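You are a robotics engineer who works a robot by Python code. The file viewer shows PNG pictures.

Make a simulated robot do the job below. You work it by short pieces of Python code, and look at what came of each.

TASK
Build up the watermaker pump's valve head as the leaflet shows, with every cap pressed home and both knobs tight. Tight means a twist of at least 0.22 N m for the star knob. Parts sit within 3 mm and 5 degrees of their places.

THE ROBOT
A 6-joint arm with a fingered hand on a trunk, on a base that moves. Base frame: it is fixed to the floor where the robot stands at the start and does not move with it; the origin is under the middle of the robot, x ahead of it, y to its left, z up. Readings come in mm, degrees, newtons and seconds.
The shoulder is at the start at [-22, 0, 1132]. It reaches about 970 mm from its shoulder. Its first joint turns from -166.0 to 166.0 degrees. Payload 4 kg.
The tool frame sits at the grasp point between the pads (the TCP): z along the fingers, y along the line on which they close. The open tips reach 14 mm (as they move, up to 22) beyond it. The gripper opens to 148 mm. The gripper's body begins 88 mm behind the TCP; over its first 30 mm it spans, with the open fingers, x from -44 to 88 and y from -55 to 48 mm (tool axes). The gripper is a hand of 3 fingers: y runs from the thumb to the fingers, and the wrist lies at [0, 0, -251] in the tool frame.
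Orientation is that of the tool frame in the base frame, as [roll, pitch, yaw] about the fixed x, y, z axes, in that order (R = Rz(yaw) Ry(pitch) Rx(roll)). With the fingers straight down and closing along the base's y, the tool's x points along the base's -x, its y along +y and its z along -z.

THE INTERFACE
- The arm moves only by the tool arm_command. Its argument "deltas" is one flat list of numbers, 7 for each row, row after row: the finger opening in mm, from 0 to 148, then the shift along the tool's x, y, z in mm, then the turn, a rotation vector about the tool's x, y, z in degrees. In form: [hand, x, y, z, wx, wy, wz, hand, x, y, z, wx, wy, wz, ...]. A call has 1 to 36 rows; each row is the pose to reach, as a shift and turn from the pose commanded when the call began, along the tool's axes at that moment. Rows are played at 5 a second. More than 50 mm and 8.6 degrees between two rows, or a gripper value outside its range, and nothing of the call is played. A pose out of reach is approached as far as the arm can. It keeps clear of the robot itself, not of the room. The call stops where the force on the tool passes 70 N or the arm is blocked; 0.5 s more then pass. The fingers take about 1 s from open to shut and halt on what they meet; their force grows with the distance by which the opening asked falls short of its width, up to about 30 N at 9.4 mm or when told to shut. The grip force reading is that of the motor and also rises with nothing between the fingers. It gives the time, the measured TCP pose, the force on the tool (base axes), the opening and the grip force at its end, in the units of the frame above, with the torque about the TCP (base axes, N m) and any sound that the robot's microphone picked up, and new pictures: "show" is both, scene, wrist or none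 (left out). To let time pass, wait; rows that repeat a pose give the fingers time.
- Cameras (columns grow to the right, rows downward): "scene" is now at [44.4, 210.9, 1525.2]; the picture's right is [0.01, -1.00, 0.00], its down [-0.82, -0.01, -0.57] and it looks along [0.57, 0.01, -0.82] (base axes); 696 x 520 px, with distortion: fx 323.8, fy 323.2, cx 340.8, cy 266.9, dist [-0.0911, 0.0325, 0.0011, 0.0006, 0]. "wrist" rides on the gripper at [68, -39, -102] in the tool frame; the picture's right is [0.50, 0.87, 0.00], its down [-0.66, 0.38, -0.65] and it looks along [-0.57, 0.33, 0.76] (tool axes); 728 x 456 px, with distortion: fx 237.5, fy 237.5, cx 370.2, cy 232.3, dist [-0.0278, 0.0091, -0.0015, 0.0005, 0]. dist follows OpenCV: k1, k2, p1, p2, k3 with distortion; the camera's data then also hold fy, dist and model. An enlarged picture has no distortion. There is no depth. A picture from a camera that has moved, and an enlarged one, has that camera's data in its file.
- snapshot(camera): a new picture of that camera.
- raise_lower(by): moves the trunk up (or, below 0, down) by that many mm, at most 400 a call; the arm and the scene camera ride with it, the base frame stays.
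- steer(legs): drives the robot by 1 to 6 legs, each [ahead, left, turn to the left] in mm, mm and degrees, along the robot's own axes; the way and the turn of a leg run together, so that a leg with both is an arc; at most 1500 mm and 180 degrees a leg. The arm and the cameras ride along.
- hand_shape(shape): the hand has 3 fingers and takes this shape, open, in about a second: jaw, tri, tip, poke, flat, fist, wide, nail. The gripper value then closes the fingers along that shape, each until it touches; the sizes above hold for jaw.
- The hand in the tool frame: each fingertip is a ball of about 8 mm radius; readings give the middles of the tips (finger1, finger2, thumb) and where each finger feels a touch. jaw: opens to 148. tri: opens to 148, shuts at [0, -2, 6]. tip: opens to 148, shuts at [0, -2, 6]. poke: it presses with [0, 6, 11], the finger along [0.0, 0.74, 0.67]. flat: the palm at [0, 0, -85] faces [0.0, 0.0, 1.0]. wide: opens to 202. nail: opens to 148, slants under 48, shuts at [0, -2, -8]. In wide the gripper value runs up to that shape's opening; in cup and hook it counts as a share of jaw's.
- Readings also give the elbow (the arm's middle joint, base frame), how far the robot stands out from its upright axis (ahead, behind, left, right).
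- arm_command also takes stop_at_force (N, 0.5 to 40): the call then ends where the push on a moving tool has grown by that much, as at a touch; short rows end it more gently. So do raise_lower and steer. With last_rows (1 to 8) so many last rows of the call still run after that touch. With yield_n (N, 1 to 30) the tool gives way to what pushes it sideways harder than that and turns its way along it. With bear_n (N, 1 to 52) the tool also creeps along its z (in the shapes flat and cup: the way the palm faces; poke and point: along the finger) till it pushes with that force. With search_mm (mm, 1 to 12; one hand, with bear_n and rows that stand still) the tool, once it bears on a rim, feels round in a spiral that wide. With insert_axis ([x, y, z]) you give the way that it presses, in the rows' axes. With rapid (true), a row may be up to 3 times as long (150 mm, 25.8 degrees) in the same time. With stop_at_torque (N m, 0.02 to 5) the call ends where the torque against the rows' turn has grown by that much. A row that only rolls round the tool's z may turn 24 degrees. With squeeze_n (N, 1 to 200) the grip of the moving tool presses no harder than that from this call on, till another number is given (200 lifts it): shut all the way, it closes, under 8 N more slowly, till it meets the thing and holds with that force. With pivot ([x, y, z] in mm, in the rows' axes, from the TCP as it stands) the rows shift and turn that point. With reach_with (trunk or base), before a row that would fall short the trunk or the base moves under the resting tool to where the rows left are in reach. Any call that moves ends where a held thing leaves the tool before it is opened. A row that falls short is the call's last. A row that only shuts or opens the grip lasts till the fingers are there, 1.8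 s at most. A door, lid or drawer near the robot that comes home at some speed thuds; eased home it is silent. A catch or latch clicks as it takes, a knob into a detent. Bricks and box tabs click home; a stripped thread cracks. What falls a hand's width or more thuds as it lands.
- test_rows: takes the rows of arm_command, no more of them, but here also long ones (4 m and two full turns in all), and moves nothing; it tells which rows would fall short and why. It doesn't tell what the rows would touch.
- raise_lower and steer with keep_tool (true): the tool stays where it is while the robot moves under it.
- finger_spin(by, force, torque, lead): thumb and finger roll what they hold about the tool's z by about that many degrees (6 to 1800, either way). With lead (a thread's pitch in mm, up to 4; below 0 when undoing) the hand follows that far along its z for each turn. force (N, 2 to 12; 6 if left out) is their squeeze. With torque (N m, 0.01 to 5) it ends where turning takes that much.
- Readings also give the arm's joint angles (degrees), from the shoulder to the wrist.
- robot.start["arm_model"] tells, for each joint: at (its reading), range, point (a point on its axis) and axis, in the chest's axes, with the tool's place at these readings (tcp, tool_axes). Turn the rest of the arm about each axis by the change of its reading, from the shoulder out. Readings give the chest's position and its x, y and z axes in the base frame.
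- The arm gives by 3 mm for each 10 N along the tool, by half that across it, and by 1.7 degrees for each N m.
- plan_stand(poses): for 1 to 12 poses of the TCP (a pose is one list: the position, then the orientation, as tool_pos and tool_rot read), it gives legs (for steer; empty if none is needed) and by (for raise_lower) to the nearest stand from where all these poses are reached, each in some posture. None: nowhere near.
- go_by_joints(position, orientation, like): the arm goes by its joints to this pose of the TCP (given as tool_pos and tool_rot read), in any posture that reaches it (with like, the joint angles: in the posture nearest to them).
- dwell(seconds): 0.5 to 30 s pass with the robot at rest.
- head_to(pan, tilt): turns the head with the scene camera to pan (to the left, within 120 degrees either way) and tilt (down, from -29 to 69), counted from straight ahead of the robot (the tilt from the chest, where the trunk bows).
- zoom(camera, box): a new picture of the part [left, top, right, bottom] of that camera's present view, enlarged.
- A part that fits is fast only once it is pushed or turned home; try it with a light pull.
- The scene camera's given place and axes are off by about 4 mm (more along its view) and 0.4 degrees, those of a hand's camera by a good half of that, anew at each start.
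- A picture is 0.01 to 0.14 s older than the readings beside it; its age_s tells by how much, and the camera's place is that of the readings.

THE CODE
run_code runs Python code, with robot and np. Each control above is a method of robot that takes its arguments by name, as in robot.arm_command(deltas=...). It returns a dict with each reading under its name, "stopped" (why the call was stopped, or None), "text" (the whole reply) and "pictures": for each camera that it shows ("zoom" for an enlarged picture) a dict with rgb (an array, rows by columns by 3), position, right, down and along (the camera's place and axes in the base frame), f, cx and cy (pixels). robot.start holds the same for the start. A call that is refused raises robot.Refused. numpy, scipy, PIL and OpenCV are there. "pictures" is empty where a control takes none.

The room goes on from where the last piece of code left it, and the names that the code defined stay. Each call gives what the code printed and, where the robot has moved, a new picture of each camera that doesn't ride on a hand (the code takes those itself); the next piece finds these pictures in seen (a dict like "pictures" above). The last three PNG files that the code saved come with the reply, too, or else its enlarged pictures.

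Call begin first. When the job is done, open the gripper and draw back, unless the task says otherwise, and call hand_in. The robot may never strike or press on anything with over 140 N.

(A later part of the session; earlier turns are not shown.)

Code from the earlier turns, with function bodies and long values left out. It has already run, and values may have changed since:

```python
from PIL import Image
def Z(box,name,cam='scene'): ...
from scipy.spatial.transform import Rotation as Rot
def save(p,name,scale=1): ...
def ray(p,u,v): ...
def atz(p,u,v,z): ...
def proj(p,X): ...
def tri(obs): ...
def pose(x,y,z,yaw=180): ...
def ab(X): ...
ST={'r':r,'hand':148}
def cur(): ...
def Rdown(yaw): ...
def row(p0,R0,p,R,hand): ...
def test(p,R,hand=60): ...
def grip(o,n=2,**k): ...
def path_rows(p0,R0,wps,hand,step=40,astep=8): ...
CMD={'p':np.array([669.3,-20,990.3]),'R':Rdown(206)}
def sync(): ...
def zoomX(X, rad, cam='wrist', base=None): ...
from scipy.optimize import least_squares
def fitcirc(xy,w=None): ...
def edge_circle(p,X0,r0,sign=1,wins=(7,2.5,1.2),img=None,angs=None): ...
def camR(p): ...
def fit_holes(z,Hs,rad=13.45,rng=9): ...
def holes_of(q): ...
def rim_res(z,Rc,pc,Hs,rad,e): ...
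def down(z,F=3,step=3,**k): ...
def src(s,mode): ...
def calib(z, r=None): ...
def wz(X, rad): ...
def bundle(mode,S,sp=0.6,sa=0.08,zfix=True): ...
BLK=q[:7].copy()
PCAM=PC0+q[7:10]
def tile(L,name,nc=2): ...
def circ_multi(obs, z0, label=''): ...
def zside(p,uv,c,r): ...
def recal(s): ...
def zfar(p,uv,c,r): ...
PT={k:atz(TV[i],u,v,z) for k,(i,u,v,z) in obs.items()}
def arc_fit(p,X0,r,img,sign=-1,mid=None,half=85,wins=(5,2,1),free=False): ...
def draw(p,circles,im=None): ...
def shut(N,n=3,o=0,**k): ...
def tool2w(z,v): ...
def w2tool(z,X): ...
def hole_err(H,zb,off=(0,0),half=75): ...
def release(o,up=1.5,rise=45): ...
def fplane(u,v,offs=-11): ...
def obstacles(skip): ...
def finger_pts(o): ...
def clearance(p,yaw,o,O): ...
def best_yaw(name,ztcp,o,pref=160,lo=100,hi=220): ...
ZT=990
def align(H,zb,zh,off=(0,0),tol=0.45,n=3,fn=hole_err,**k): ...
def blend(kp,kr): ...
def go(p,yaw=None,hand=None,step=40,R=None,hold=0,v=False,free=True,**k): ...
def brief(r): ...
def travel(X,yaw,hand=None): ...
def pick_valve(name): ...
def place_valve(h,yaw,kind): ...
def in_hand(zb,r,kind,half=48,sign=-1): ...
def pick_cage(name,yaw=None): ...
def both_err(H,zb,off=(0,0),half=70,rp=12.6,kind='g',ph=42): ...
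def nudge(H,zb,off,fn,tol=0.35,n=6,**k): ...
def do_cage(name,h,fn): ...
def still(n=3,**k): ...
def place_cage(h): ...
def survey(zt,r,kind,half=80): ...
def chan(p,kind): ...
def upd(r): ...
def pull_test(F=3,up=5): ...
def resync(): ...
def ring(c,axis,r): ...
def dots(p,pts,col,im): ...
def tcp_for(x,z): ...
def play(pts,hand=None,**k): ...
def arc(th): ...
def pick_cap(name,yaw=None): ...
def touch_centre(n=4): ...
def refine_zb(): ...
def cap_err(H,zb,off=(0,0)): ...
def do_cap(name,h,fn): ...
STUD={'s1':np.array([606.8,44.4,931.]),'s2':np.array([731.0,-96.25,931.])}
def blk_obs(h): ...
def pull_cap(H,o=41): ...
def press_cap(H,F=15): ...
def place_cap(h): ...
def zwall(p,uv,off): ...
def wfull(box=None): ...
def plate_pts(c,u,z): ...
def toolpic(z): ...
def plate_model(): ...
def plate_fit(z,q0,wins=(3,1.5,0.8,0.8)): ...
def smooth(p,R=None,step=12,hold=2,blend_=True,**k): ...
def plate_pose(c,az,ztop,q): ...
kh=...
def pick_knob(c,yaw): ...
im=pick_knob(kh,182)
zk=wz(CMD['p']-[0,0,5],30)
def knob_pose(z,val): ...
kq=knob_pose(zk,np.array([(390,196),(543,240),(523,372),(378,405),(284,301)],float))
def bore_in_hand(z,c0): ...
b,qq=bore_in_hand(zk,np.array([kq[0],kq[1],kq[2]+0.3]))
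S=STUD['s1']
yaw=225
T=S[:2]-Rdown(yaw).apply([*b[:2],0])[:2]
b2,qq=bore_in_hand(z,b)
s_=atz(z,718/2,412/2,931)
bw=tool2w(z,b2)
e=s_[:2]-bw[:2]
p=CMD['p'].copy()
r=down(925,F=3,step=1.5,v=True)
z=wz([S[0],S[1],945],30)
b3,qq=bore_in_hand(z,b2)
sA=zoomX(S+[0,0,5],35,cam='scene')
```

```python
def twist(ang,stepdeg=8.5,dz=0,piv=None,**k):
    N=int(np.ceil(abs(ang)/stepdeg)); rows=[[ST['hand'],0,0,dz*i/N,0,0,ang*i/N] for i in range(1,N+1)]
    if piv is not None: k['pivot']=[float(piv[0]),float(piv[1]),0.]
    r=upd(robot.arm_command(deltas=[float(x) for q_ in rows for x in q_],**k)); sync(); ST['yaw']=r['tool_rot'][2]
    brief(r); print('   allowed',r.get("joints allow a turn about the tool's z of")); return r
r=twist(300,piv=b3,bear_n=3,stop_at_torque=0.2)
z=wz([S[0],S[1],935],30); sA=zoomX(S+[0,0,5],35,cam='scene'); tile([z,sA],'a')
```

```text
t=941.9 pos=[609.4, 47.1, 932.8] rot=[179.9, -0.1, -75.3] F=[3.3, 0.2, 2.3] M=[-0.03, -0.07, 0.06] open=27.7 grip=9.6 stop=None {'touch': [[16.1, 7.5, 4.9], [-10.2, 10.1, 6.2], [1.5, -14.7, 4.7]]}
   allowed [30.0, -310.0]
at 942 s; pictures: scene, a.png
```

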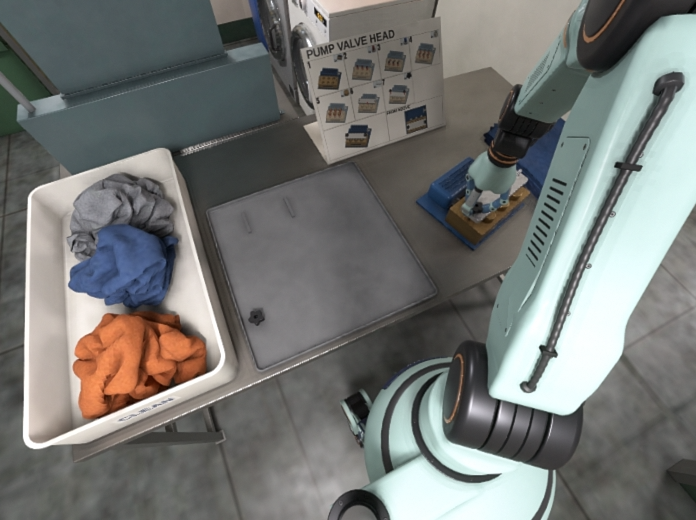

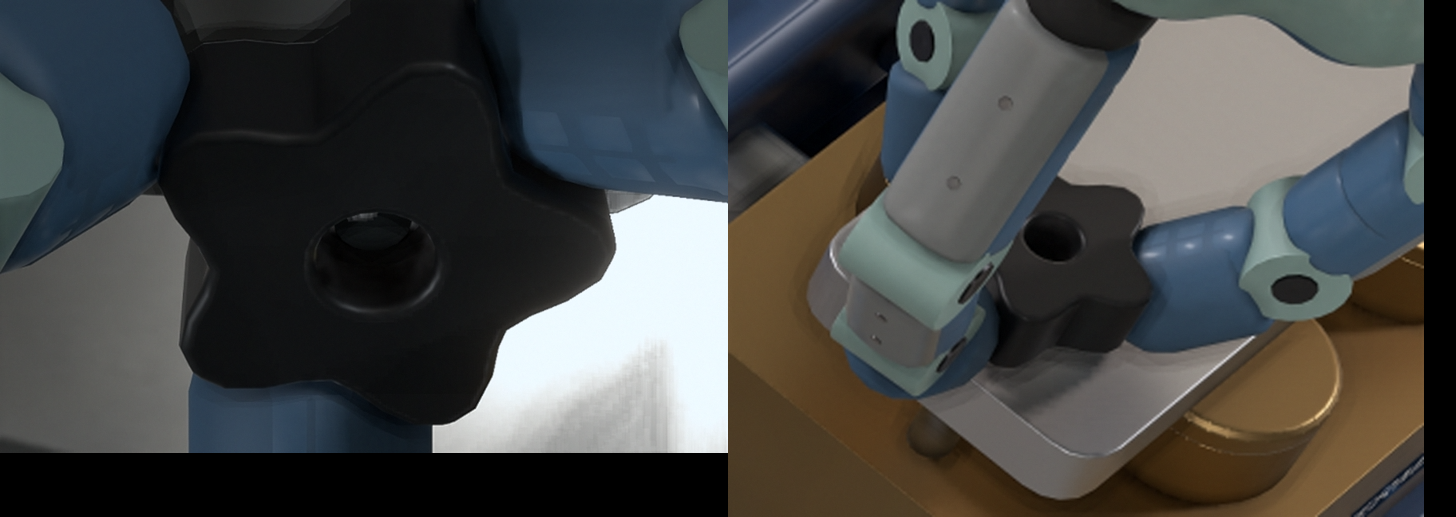

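```python
def regrip(S,yaw,off,ztcp,sq=12):
    r=go(CMD['p'],R=CMD['R'],hand=52,hold=3); resync(); sync()
    ycur=ST['r']['tool_rot'][2]
    back=(yaw-ycur)%360
    if back>5: r=twist(-back,stepdeg=22)
    T=S[:2]-Rdown(yaw).apply([*off[:2],0])[:2]
    r=go([T[0],T[1],ztcp],yaw,hold=2,stop_at_force=4)
    r=shut(sq,n=4); brief(r); return r
y0=(ST['r']['tool_rot'][2]+288); print(y0)
r=regrip(S,y0,b3,932.5)
z=wz([S[0],S[1],935],30); b4,qq=bore_in_hand(z,b3)
r=twist(288,dz=1.0,piv=b4,stop_at_torque=0.15)
z2=wz([S[0],S[1],935],30); sA=zoomX(S+[0,0,5],35,cam='scene'); tile([z,z2,sA],'a')
```

```text
212.7
t=947.8 pos=[607.8, 47.9, 932.5] rot=[179.7, -0.2, -146.5] F=[-0.6, 0.1, -0.4] M=[-0.01, 0.01, 0.04] open=53.3 grip=0.1 stop=None 
   allowed [310.0, -20.0]
t=951.1 pos=[609.6, 42.1, 932.7] rot=[-179.6, 0.0, -147.7] F=[-0.4, -0.25, 0.08] M=[0.02, 0.01, -0.04] open=27.7 grip=10.6 stop=None {'touch': [[13.0, 9.2, 5.6], [-11.1, 9.8, 4.7], [-0.2, -14.6, 4.9]]}
  bore in hand [-0.14  4.58 -2.5 ] 0.95
t=958.5 pos=[611.3, 46.8, 931.4] rot=[-179.7, -0.1, -76.1] F=[-0.6, -3.2, -0.3] M=[-0.06, 0.04, 0.03] open=27.8 grip=11.9 stop=None {'touch': [[15.6, 9.8, 6.6], [-11.5, 9.1, 5.1], [0.0, -13.3, 4.0]]}
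   allowed [20.0, -310.0]
at 959 s; pictures: scene, a.png
```

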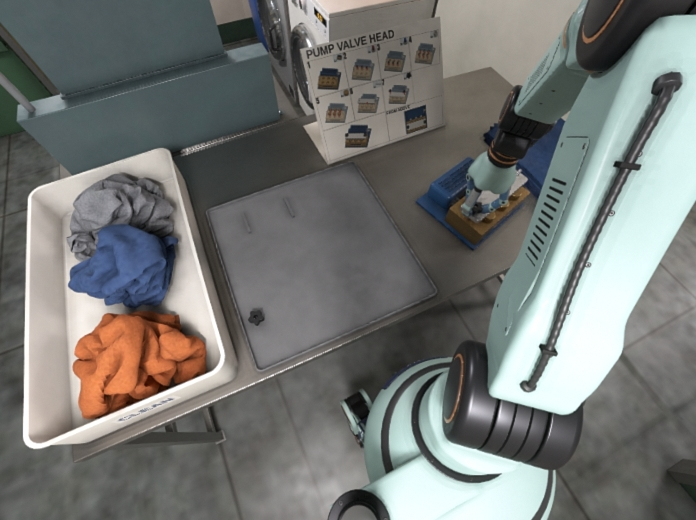

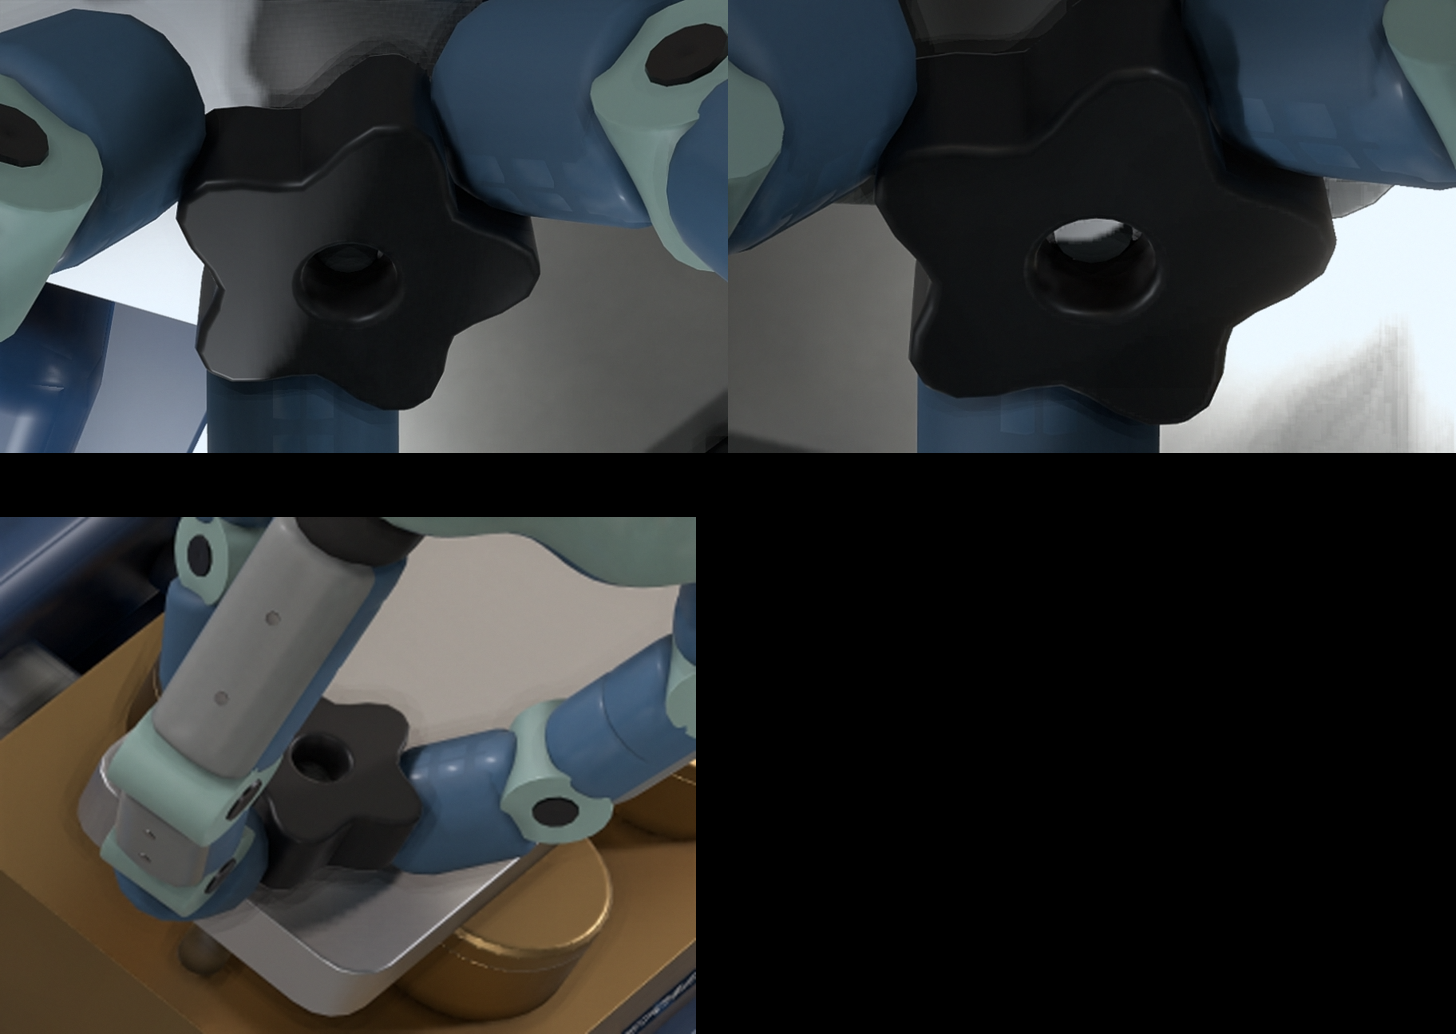

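```python
def screw(S,b,n=4,ztcp=932,ims=None):
    for i in range(n):
        y0=(ST['r']['tool_rot'][2]+288)%360
        r=regrip(S,y0,b,ztcp)
        z=wz([S[0],S[1],935],30)
        piv=w2tool(z,S); print('   stud in tool',piv)
        r=twist(288,dz=1.0,piv=0.5*(piv[:2]+b[:2]),stop_at_torque=0.15)
        if r['stopped']: print(r['text']); break
    z2=wz([S[0],S[1],935],30); sA=zoomX(S+[0,0,0],35,cam='scene'); tile([z2,sA],'a')
    return r
r=screw(S,np.array([1.0,3.5]),n=3)
```

```text
t=964.0 pos=[611.3, 48.8, 931.8] rot=[-179.6, 0.0, -147.8] F=[-0.4, 0.8, -0.7] M=[0.01, -0.01, 0.02] open=52.0 grip=0.1 stop=None 
   allowed [310.0, -30.0]
t=966.7 pos=[610.4, 40.5, 930.3] rot=[180.0, 0.3, -147.8] F=[-0.09, -0.09, 0.17] M=[-0.02, 0.0, 0.01] open=24.7 grip=8.4 stop=None {'touch': [[15.4, 11.0, 6.3], [-12.8, 6.9, 6.1], [0.2, -12.6, 6.0]]}
   stud in tool [ 0.84  5.34 -0.16]
t=974.5 pos=[611.8, 46.3, 930.5] rot=[-179.9, 0.1, -75.9] F=[-0.2, 0.0, 0.2] M=[-0.03, -0.04, 0.05] open=23.1 grip=7.9 stop=None {'touch': [[15.0, 8.7, 6.9], [-13.6, 5.4, 6.6], [-0.5, -13.1, 6.3]]}
   allowed [30.0, -310.0]
t=980.7 pos=[610.7, 45.4, 931.8] rot=[179.8, 0.3, -147.9] F=[-0.3, -0.3, 0.8] M=[-0.04, -0.01, 0.01] open=52.3 grip=0.0 stop=None 
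   allowed [310.0, -30.0]
t=983.7 pos=[610.9, 42.5, 930.6] rot=[-179.8, 0.0, -148.0] F=[0.24, -0.31, 0.16] M=[0.0, 0.02, 0.04] open=27.5 grip=9.6 stop=None {'touch': [[14.6, 12.5, 4.8], [-11.1, 7.3, 5.0], [0.5, -14.4, 5.8]]}
   stud in tool [ 1.78  3.71 -0.28]
t=991.4 pos=[611.3, 47.3, 930.2] rot=[179.8, -0.2, -76.1] F=[1.0, 0.6, -0.4] M=[-0.02, -0.04, 0.06] open=27.6 grip=8.4 stop=None {'touch': [[15.3, 10.0, 4.9], [-12.0, 7.2, 4.4], [1.2, -14.2, 5.3]]}
   allowed [20.0, -310.0]
t=997.6 pos=[610.1, 46.9, 929.4] rot=[-179.9, -0.2, -148.0] F=[0.7, -0.9, 0.2] M=[0.0, 0.02, 0.02] open=53.3 grip=0.0 stop=None 
   allowed [310.0, -30.0]
t=1000.6 pos=[608.8, 41.5, 932.0] rot=[-179.9, -0.2, -148.4] F=[0.26, -0.59, -0.12] M=[-0.02, 0.01, 0.0] open=28.0 grip=12.1 stop=None {'touch': [[13.8, 10.8, 4.9], [-11.9, 8.6, 5.5], [0.1, -13.9, 5.1]]}
   stud in tool [0.85 4.01 0.38]
t=1007.8 pos=[611.8, 46.0, 930.6] rot=[-179.8, -0.1, -76.1] F=[2.1, -2.2, 0.5] M=[-0.03, 0.04, 0.09] open=28.4 grip=12.2 stop=None {'touch': [[14.8, 10.0, 5.3], [-11.2, 9.3, 5.3], [-0.5, -13.3, 4.8]]}
   allowed [20.0, -310.0]
at 1008 s; pictures: scene, a.png
```

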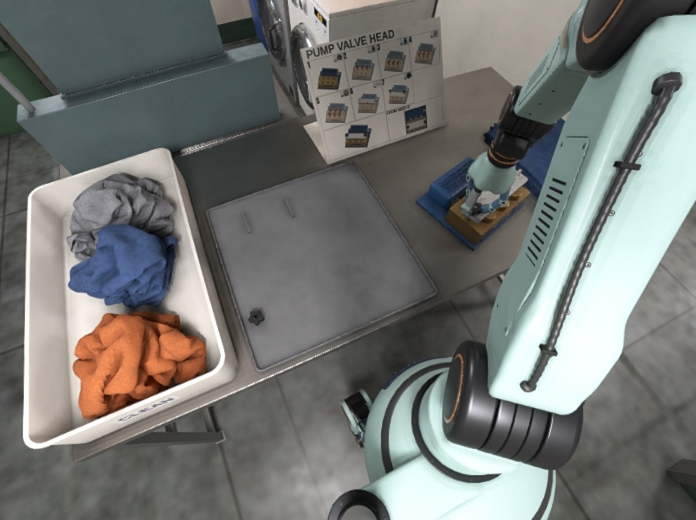

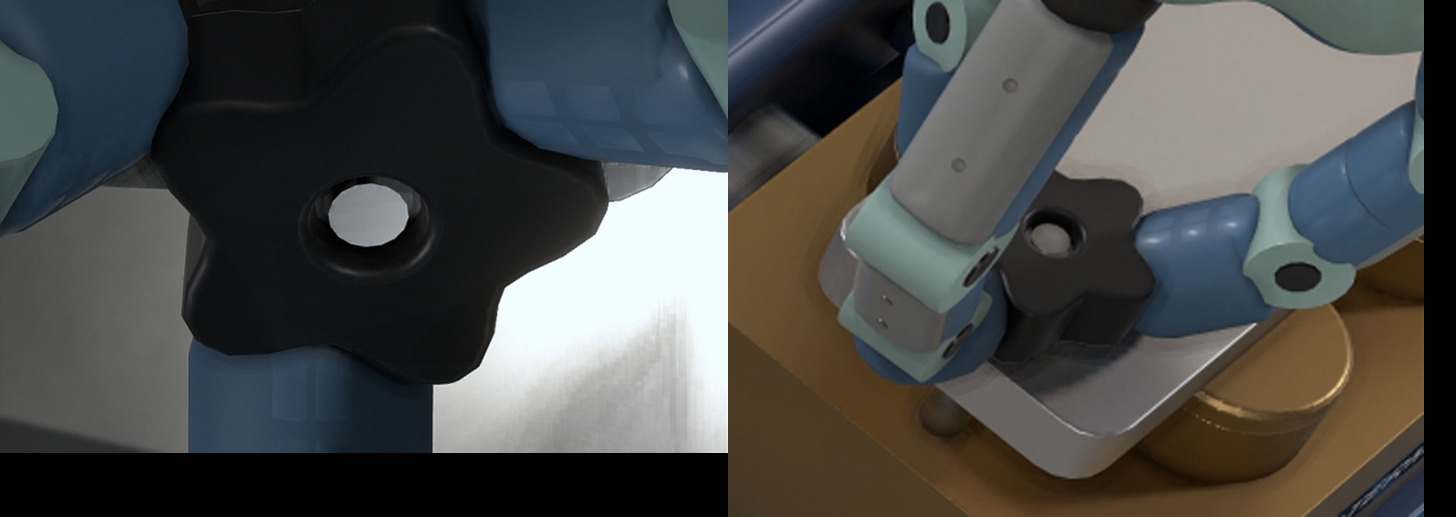

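```python
r=go(CMD['p'],R=CMD['R'],hand=52,hold=3); resync(); sync()
r=go(CMD['p']+[0,0,55],R=CMD['R'],step=12,hold=1)
r=twist(-252,stepdeg=22); resync()
go([BLK[0]-45,BLK[1]-45,985],190,148,hold=3); zA=wz([*BLK[:2],905],125)
sA=zoomX([*BLK[:2],905],120,cam='scene')
X=PT['knob2']; yk=best_yaw('knob2',842,50); print(yk,[(y,round(clearance([*X[:2],842],y,50,[]),1)) for y in range(150,250,10)])
travel(X,200,50); go([X[0],X[1],890],step=20,hold=3); K2=wz([X[0],X[1],840],34)
tile([zA,sA,K2],'a')
```

```text
t=1014.4 pos=[610.7, 46.5, 987.0] rot=[179.8, 0.0, 175.9] F=[-1.4, -0.2, 0.7] M=[0.01, 0.04, 0.03] open=51.7 grip=0.0 stop=None 
   allowed [280.0, -60.0]
(205, np.float64(6.73973089187632)) [(150, np.float64(-14.1)), (160, np.float64(-14.0)), (170, np.float64(-13.5)), (180, np.float64(-12.6)), (190, np.float64(-5.8)), (200, np.float64(2.3)), (210, np.float64(4.8)), (220, np.float64(-3.6)), (230, np.float64(-10.8)), (240, np.float64(-13.5))]
at 1023 s; pictures: scene, a.png
```

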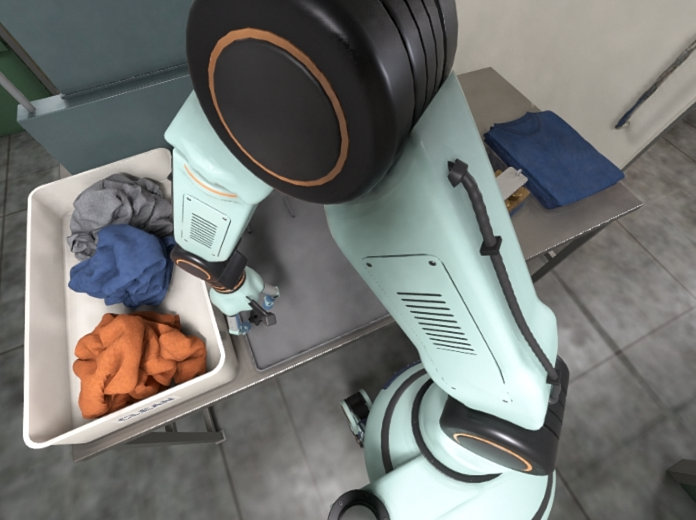

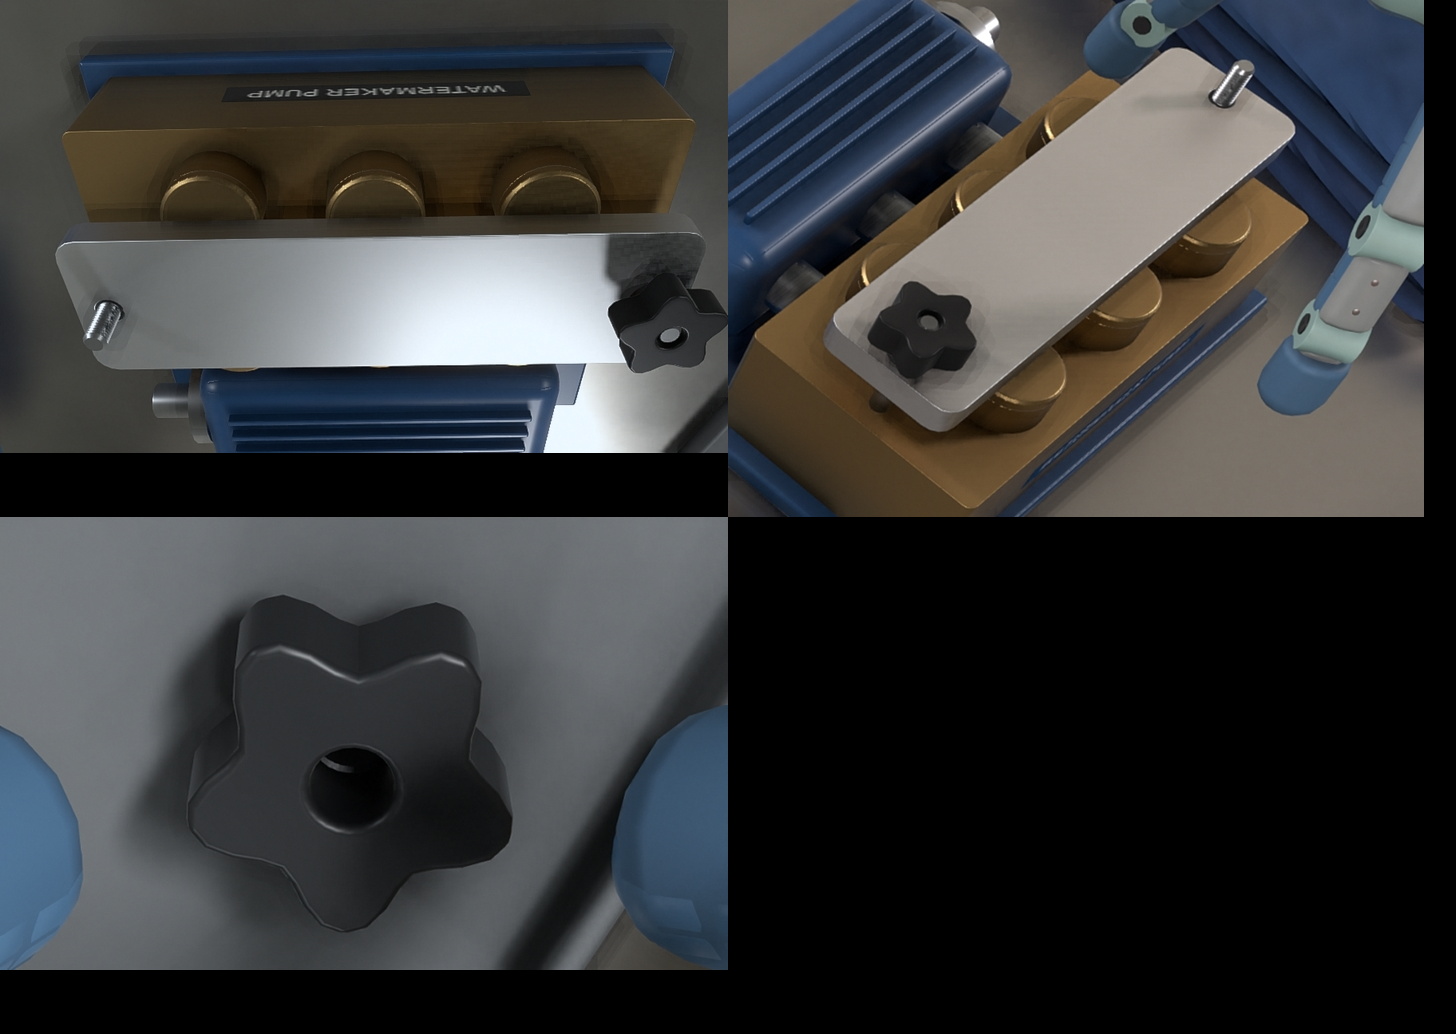

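```python
k2=atz(K2,352,272,845.4); print(k2,ab(k2))
go([k2[0]+30,k2[1]-50,930],206,hold=3)
zf=wfull(); save(zf,'a',1.5)
sB=robot.zoom(camera='scene',box=[170,250,290,380])['pictures']['zoom']; save(sB,'b')
```

```text
[360.22 540.85 845.4 ] [125. 324. 845.]
at 1024 s; pictures: scene, a.png, b.png
```

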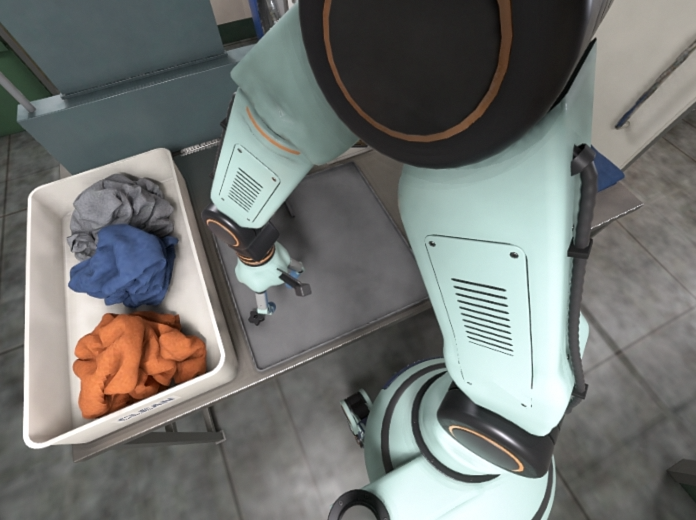

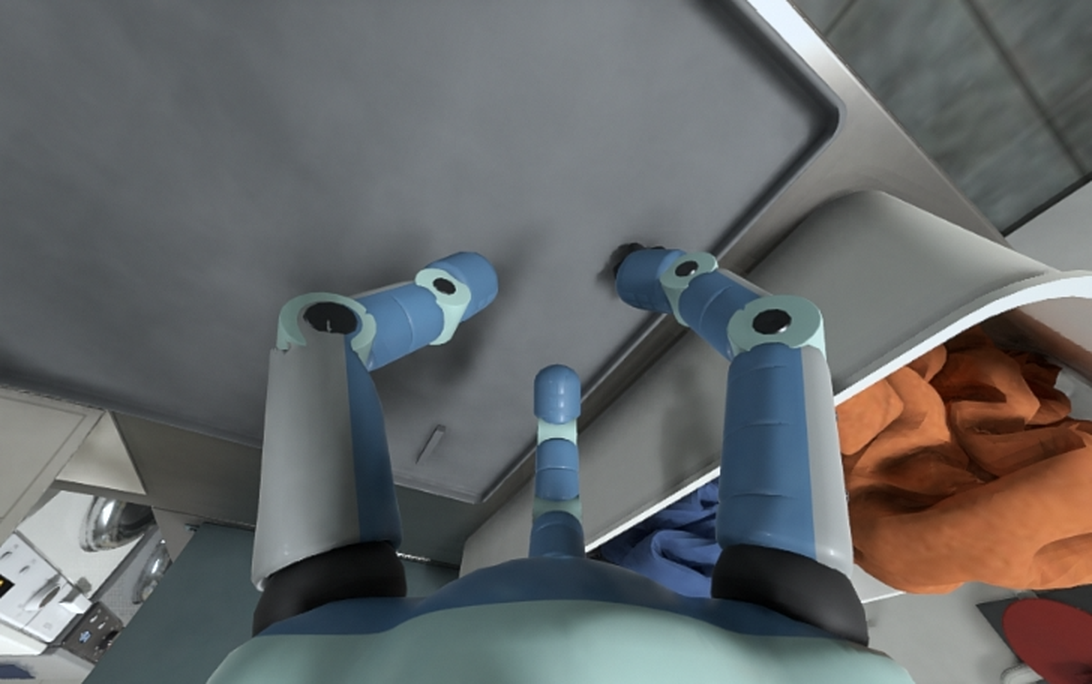

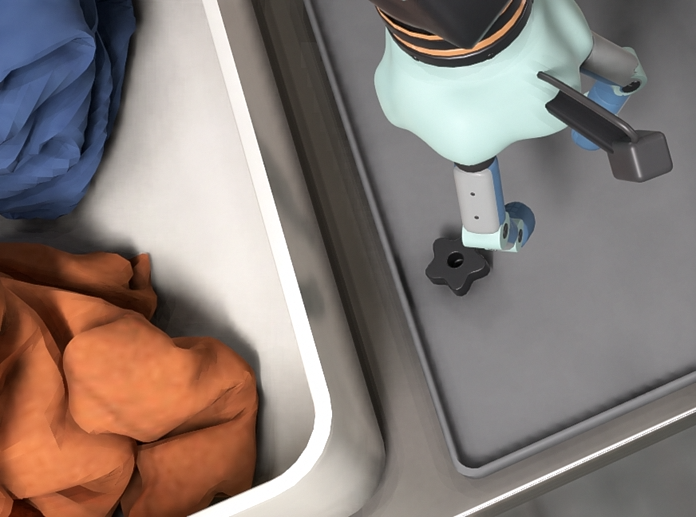

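```python
def plane(p,a,b):
    o,d1=ray(p,*a);_,d2=ray(p,*b);nn=np.cross(d1,d2);return nn/np.linalg.norm(nn),o
n1,o1=plane(zf,(850/1.5,387/1.5),(620/1.5,524/1.5))
for uv in [(222,15),(262,160),(310,320)]:
    o,d=ray(sB,*uv); t=((o1-o)@n1)/(d@n1); print(ab(o+t*d))
print('knob by scene',ab(atz(sB,456,260,845)))
```

```text
[281. 384. 932.]
[187. 386. 932.]
[ 94. 386. 933.]
knob by scene [130. 322. 845.]
at 1024 s; pictures: none, as the robot has not moved
```

```python
im=pick_knob(k2,207)
zk=wz(CMD['p']-[0,0,5],30); tile([im,zk],'a')
```

```text
bore [360.51 540.51 844.7 ] 1.0
t=1030.2 pos=[360.2, 543.0, 839.0] rot=[179.9, -0.1, -153.1] F=[0.2, 1.0, 1.2] M=[0.02, 0.05, -0.01] open=51.2 grip=0.0 stop=stopped in row 11: the force on the tool changed by as much as was ask {'touch': [[27.9, 16.3, 15.2], None, None]}
t=1032.6 pos=[361.1, 544.0, 841.4] rot=[179.9, -0.1, -153.1] F=[0.08, 0.15, 0.18] M=[-0.01, 0.0, 0.02] open=26.9 grip=9.9 stop=None {'touch': [[14.7, 5.2, 6.1], [-14.8, 6.1, 5.4], [0.4, -17.2, 6.2]]}
[[17.8, 11.7, 5.8], [-18.3, 10.8, 5.1], [0.2, -21.6, 6.6]]
t=1033.8 pos=[360.9, 543.5, 850.6] rot=[179.9, -0.1, -153.1] F=[0.55, 0.27, -0.3] M=[0.0, 0.02, -0.01] open=27.6 grip=10.0 stop=None {'touch': [[15.8, 6.2, 5.9], [-15.0, 6.2, 6.1], [-0.6, -17.0, 6.2]]}
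t=1035.6 pos=[361.9, 542.2, 885.5] rot=[179.9, -0.1, -153.1] F=[-0.18, 0.09, 0.1] M=[0.02, -0.02, -0.01] open=27.6 grip=9.7 stop=None {'touch': [[15.3, 5.9, 5.1], [-14.8, 5.8, 6.0], [0.3, -16.4, 5.3]]}
at 1036 s; pictures: scene, a.png
```

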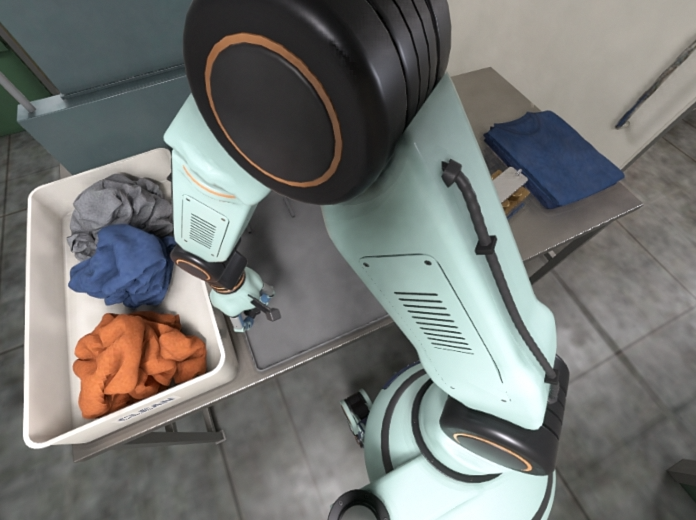

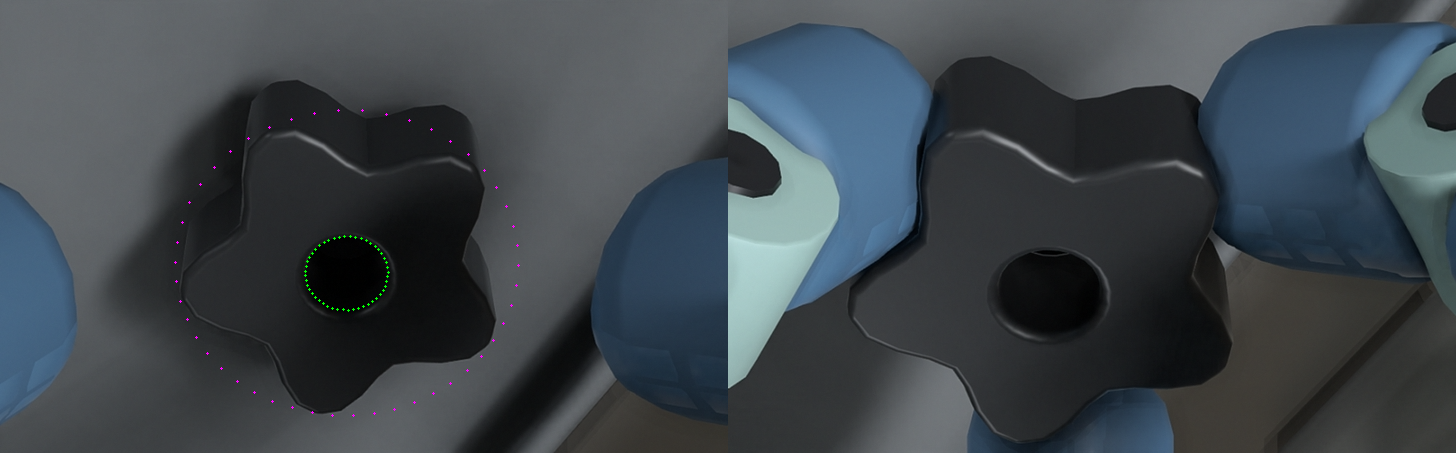

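```python
kq=knob_pose(zk,np.array([(346,180),(467,279),(384,388),(229,368),(196,238)],float))
b,qq=bore_in_hand(zk,np.array([kq[0],kq[1],kq[2]+0.3]))
S=STUD['s2']; yaw=210
T=S[:2]-Rdown(yaw).apply([*b[:2],0])[:2]
go([CMD['p'][0]+10,CMD['p'][1]-20,ZT],step=15,hold=1); go([T[0],T[1],ZT],yaw,step=25,hold=3); r=go([T[0],T[1],982],hold=3,v=True); print(r["joints allow a turn about the tool's z of"])
z=wz([S[0],S[1],949],36); b2,qq=bore_in_hand(z,b)
Image.fromarray(draw(z,[(S,3,(0,255,0)),([S[0],S[1],914],5.2,(255,255,0)),(tool2w(z,b2),4.35,(255,0,255))])).resize((1456,906)).save('a.png')
```

```text
knob [ 0.94 -2.31 -3.34] [-20.65  -0.94   0.81] 1.1
  bore in hand [ 0.98 -2.62 -3.04] 0.98
t=1045.0 pos=[732.2, -92.0, 982.2] rot=[179.9, -0.1, -150.0] F=[0.13, -0.15, -0.15] M=[-0.02, 0.01, 0.03] open=27.5 grip=10.0 stop=None {'touch': [[14.8, 5.2, 6.1], [-15.0, 4.9, 5.9], [0.2, -18.3, 6.1]]}
[320.0, -20.0]
  bore in hand [ 0.5  -3.56 -3.04] 1.0
at 1045 s; pictures: scene, a.png
```

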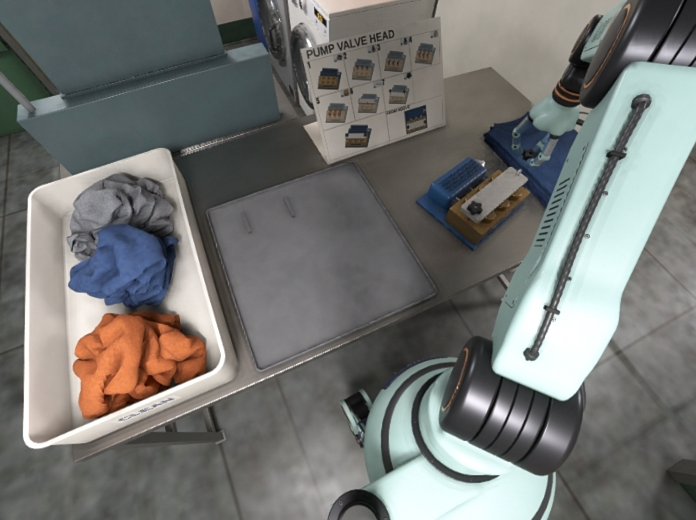

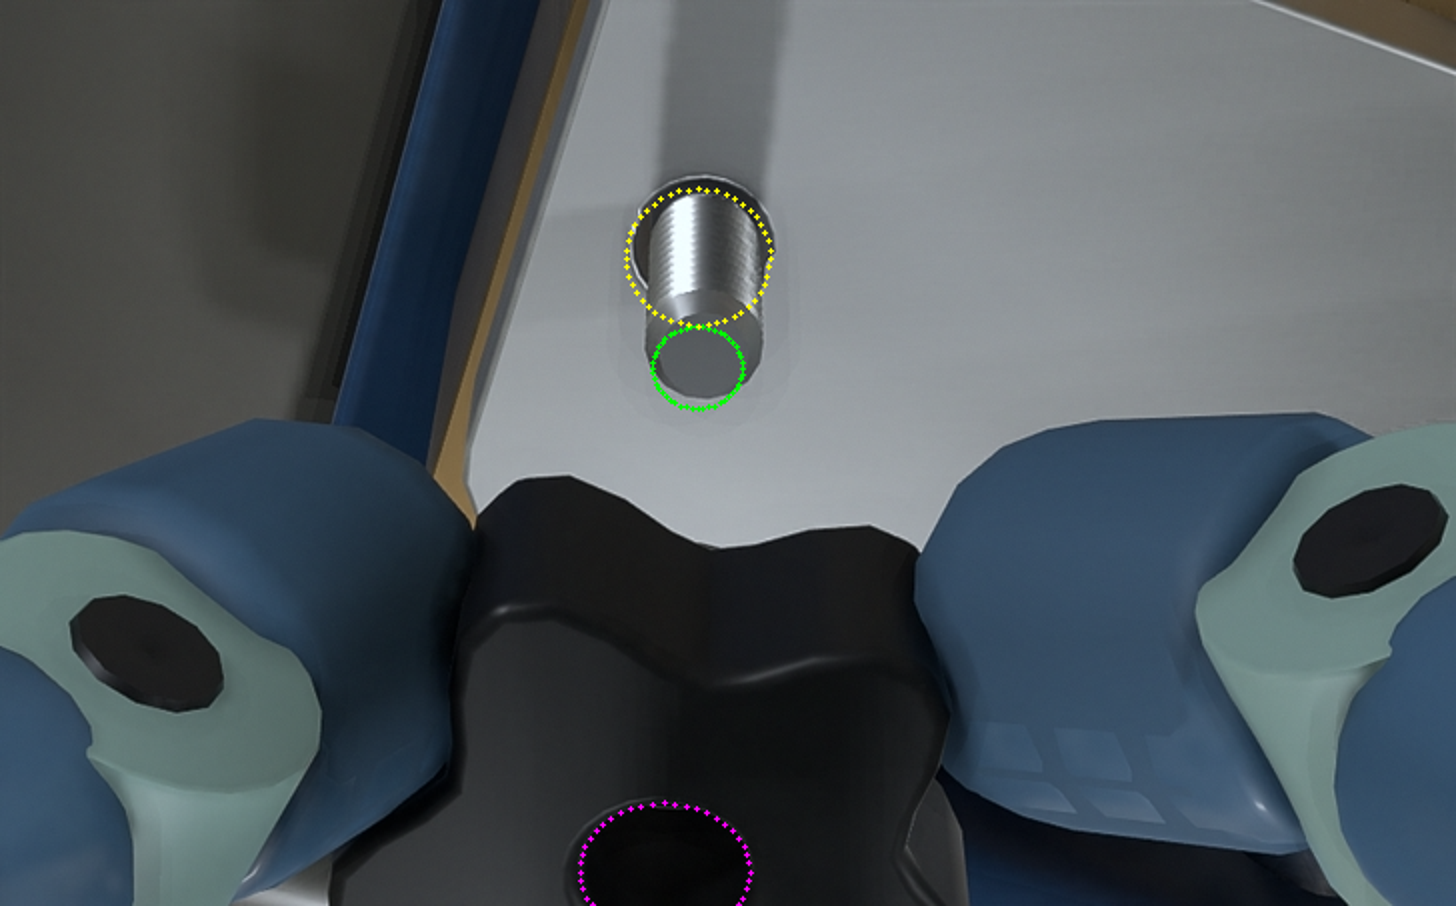

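```python
s_=atz(z,702/2,360/2,931); bw=tool2w(z,b2); e=s_[:2]-bw[:2]; print(s_,bw,e,z['tp']-CMD['p'])
p=CMD['p'].copy(); p[:2]+=e; p[2]=956; go(p,step=6,hold=2,v=True)
r=down(925,F=3,step=1.5,v=True)
z=wz([S[0],S[1],940],30); b3,qq=bore_in_hand(z,b2); print('bore-stud',tool2w(z,b3)-S)
if r['tool_pos'][2]<938.5:
    r=twist(300,piv=b3,bear_n=3,stop_at_torque=0.2)
z2=wz([S[0],S[1],935],30)
tile([z,z2],'a')
```

```text
[730.42 -96.56 931.  ] [732.55 -96.53 985.24] [-2.13 -0.02] [0.66 0.29 0.21]
t=1046.7 pos=[729.1, -93.7, 956.6] rot=[179.9, -0.1, -150.0] F=[-0.19, 0.4, -0.23] M=[-0.01, 0.0, 0.01] open=26.9 grip=10.1 stop=None {'touch': [[15.1, 5.1, 6.2], [-14.8, 5.2, 6.9], [0.5, -18.3, 6.4]]}
t=1050.1 pos=[728.8, -94.3, 936.5] rot=[179.8, -0.1, -150.0] F=[1.1, 0.3, -3.1] M=[0.01, -0.03, 0.0] open=26.8 grip=10.5 stop=stopped in row 15: the force on the tool changed by as much as was ask {'touch': [[15.8, 5.3, 6.1], [-16.0, 4.0, 6.7], [0.9, -17.9, 6.5]]}
  bore in hand [ 0.59 -4.04 -3.04] 1.0
bore-stud [-1.04 -1.67  8.43]
t=1057.8 pos=[725.7, -97.1, 933.7] rot=[-179.9, -0.1, -90.2] F=[1.5, 1.6, 1.6] M=[0.0, -0.04, 0.04] open=27.5 grip=10.2 stop=None {'touch': [[14.8, 3.8, 5.9], [-15.2, 3.7, 6.2], [1.0, -19.2, 5.3]]}
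   allowed [20.0, -320.0]
at 1058 s; pictures: scene, a.png
```

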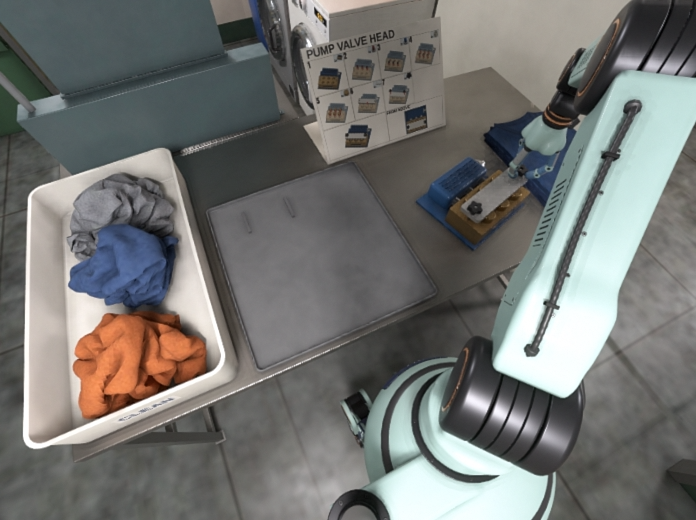

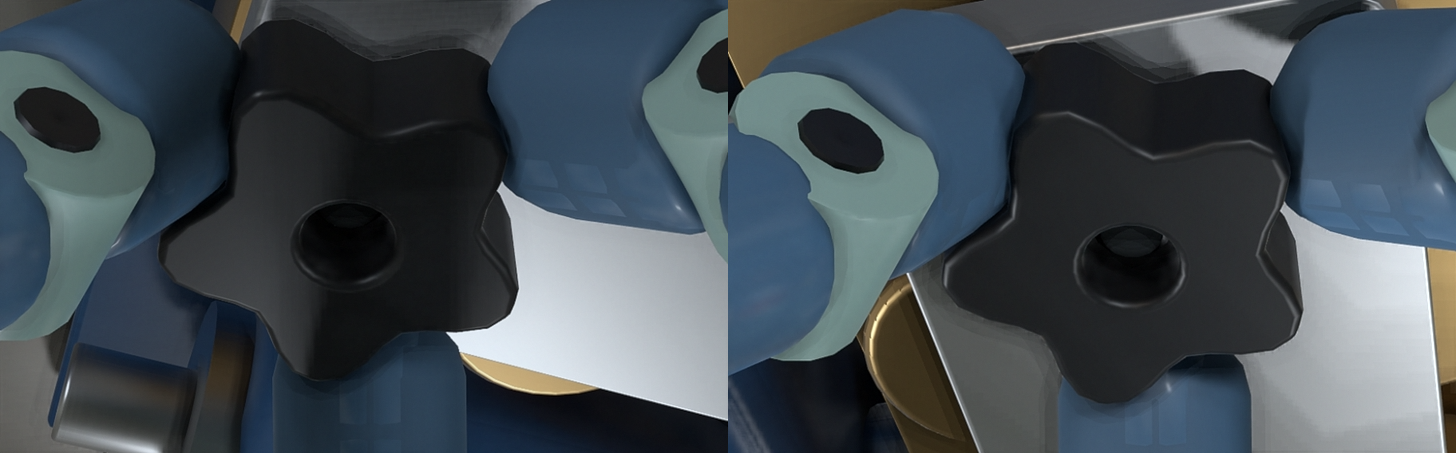

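```python
r=screw(S,np.array([0.8,-3.4]),n=4)
```

```text
t=1063.2 pos=[725.5, -96.8, 933.3] rot=[-179.9, -0.3, -162.2] F=[0.5, 0.5, 0.6] M=[-0.02, -0.05, 0.0] open=51.5 grip=0.0 stop=None 
   allowed [310.0, -30.0]
t=1065.9 pos=[731.6, -93.5, 932.1] rot=[-179.8, 0.3, -162.2] F=[-0.24, -0.37, 0.13] M=[-0.02, -0.02, -0.02] open=29.0 grip=8.2 stop=None {'touch': [[14.9, 6.0, 5.3], [-14.2, 5.0, 5.3], [-1.0, -17.9, 5.6]]}
   stud in tool [ 0.64 -2.19  0.79]
t=1073.2 pos=[727.1, -96.0, 931.0] rot=[-179.7, -0.1, -90.6] F=[-4.1, -2.5, -0.2] M=[-0.02, 0.01, 0.05] open=29.0 grip=11.8 stop=None {'touch': [[15.8, 4.0, 5.0], [-14.4, 5.2, 6.0], [0.0, -17.8, 4.7]]}
   allowed [20.0, -320.0]
t=1079.2 pos=[728.9, -95.2, 930.5] rot=[179.7, 0.2, -162.2] F=[-0.1, 0.3, 0.0] M=[-0.01, -0.01, 0.05] open=51.4 grip=0.2 stop=None 
   allowed [310.0, -30.0]
t=1082.1 pos=[730.4, -93.0, 933.1] rot=[-179.8, -0.1, -162.8] F=[0.53, 0.58, 0.06] M=[0.02, -0.03, -0.01] open=29.6 grip=12.3 stop=None {'touch': [[12.9, 4.6, 4.7], [-14.2, 4.4, 6.0], [1.2, -18.5, 4.5]]}
   stud in tool [ 0.53 -2.9   1.1 ]
t=1089.3 pos=[725.9, -95.4, 931.2] rot=[-179.9, -0.1, -90.3] F=[-4.7, 1.2, 1.3] M=[0.04, -0.01, 0.04] open=28.6 grip=11.9 stop=None {'touch': [[13.6, 4.6, 4.4], [-12.2, 5.0, 5.1], [1.0, -18.6, 5.5]]}
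   allowed [20.0, -320.0]
t=1095.5 pos=[726.9, -95.8, 931.2] rot=[-179.8, -0.1, -162.5] F=[0.1, 0.4, 0.3] M=[0.01, 0.04, 0.03] open=52.3 grip=0.1 stop=None 
   allowed [310.0, -30.0]
t=1098.4 pos=[730.8, -91.8, 931.6] rot=[-179.6, -0.2, -162.7] F=[0.4, 0.2, -0.03] M=[-0.02, -0.01, 0.03] open=29.4 grip=8.8 stop=None {'touch': [[12.6, 5.3, 4.6], [-13.8, 4.8, 4.5], [2.0, -19.0, 4.9]]}
   stud in tool [ 0.65 -3.29  0.61]
t=1105.6 pos=[726.0, -95.8, 929.5] rot=[-179.9, 0.0, -90.7] F=[-2.0, 0.9, 0.3] M=[0.0, 0.02, 0.04] open=28.7 grip=12.2 stop=None {'touch': [[11.7, 6.2, 5.2], [-11.1, 5.5, 4.9], [1.2, -17.5, 5.2]]}
   allowed [20.0, -320.0]
t=1111.1 pos=[728.2, -95.4, 931.8] rot=[-179.8, 0.1, -162.5] F=[-0.4, 0.2, -0.2] M=[0.0, -0.02, -0.02] open=53.9 grip=0.0 stop=None 
   allowed [310.0, -30.0]
t=1114.8 pos=[730.7, -92.5, 930.7] rot=[-179.9, 0.2, -162.4] F=[0.59, 0.13, -0.03] M=[-0.03, -0.04, 0.04] open=27.3 grip=10.3 stop=None {'touch': [[13.4, 6.0, 5.2], [-14.4, 5.2, 6.1], [3.1, -19.7, 6.8]]}
   stud in tool [ 0.68 -3.39 -0.13]
t=1122.0 pos=[725.9, -94.7, 929.8] rot=[179.9, 0.2, -90.8] F=[-3.9, 0.5, 0.3] M=[0.01, -0.01, 0.09] open=27.6 grip=12.2 stop=None {'touch': [[14.6, 4.2, 4.9], [-13.3, 3.3, 4.6], [0.8, -19.2, 5.8]]}
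   allowed [20.0, -320.0]
at 1122 s; pictures: scene, a.png
```

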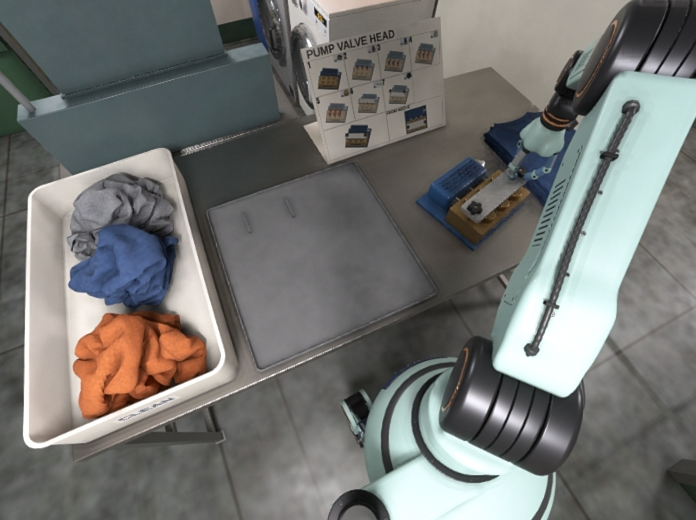

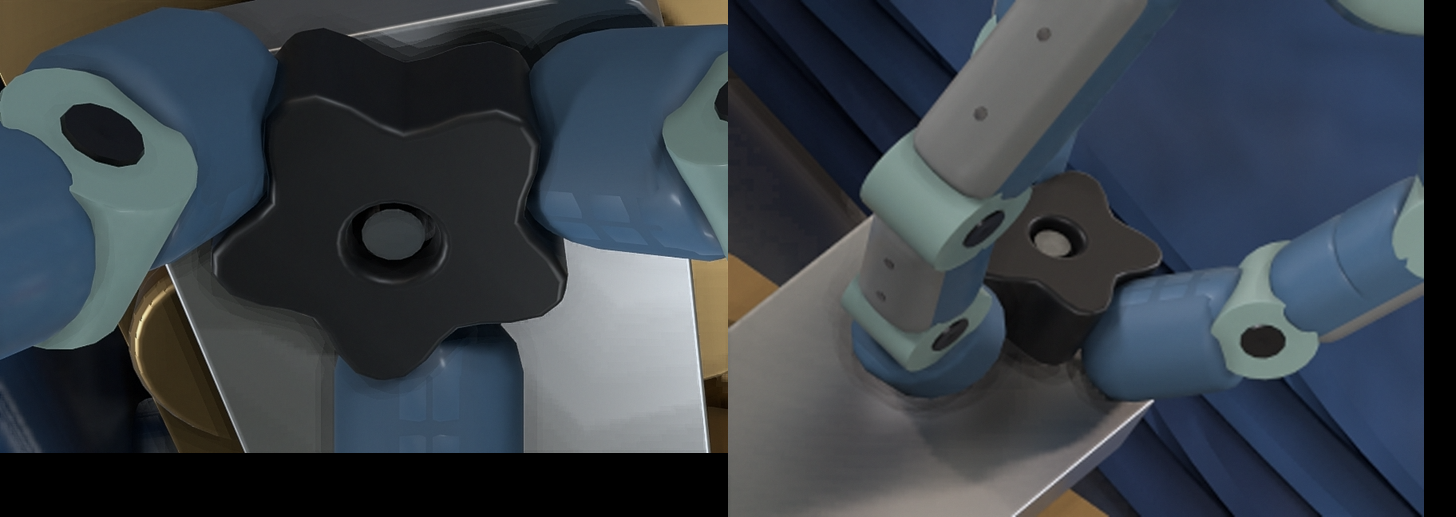

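```python
def mz(n=3):
    M=[]
    for i in range(n): r=upd(robot.dwell(seconds=0.5)); M.append(r['moment'][2])
    return float(np.mean(M))
def tighten(S,b,goal,maxang=280,ztcp=931.5,sq=20,first=True):
    if first:
        y0=(ST['r']['tool_rot'][2]+288)%360
        regrip(S,y0,b,ztcp,sq=sq)
    z=wz([S[0],S[1],935],30); piv=0.5*(w2tool(z,S)[:2]+b[:2]); m0=mz(); print('  start torque',round(m0,3),piv)
    tot=0; m=m0
    while tot<maxang:
        st=20 if m<0.1 else 10 if m<goal-0.08 else 5
        rows=[[0,0,0,0,0,0,st*i/4] for i in range(1,5)]
        r=upd(robot.arm_command(deltas=[float(x) for q_ in rows for x in q_],pivot=[float(piv[0]),float(piv[1]),0.],stop_at_torque=0.25)); sync()
        tot+=st; m=mz(); print('  ',tot,'yaw',r['tool_rot'][2],'Mz',round(m,3),'F',r['ft_force'],'open',r['opening'],'grip',r['grip_force'],r['stopped'] or '')
        if m>=goal: break
    z2=wz([S[0],S[1],935],30)
    return m,z,z2
b_s2=np.array([0.8,-3.4])
m,z,z2=tighten(S,b_s2,0.17); tile([z,z2],'a')
```

```text
t=1128.0 pos=[727.9, -95.9, 930.6] rot=[179.8, -0.2, -162.7] F=[0.6, 0.3, 0.2] M=[0.02, 0.0, 0.01] open=52.5 grip=0.0 stop=None 
   allowed [300.0, -30.0]
t=1131.2 pos=[731.0, -90.9, 931.9] rot=[179.9, 0.4, -162.9] F=[0.3, 0.46, 0.02] M=[-0.05, -0.01, -0.02] open=29.2 grip=14.1 stop=None {'touch': [[9.2, 6.5, 5.3], [-12.0, 3.6, 5.4], [1.2, -20.1, 5.4]]}
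  start torque 0.033 [ 0.73 -3.82]
   20 yaw 177.2 Mz 0.047 F [2.0, -0.7, -1.1] open 29.7 grip 19.5 
   40 yaw 157.2 Mz 0.063 F [3.3, -0.1, -0.9] open 29.5 grip 19.7 
   60 yaw 137.2 Mz 0.073 F [6.3, -0.4, -0.4] open 28.7 grip 20.3 
   80 yaw 117.2 Mz 0.07 F [5.8, -0.4, 0.0] open 29.1 grip 19.9 
   *** heard pop, pop at 1145.5 [737.0, -96.0, 931.1] [6.5, -1.0, -0.1]
   100 yaw 97.2 Mz 0.127 F [6.5, -1.0, -0.1] open 29.4 grip 19.8 
   105 yaw 92.5 Mz 0.127 F [7.8, -0.3, -0.3] open 29.2 grip 20.1 
   110 yaw 87.4 Mz 0.143 F [9.3, -2.1, -0.3] open 29.2 grip 20.2 
   115 yaw 82.2 Mz 0.17 F [7.8, -3.2, 0.4] open 29.4 grip 20.3
at 1155 s; pictures: scene, a.png
```

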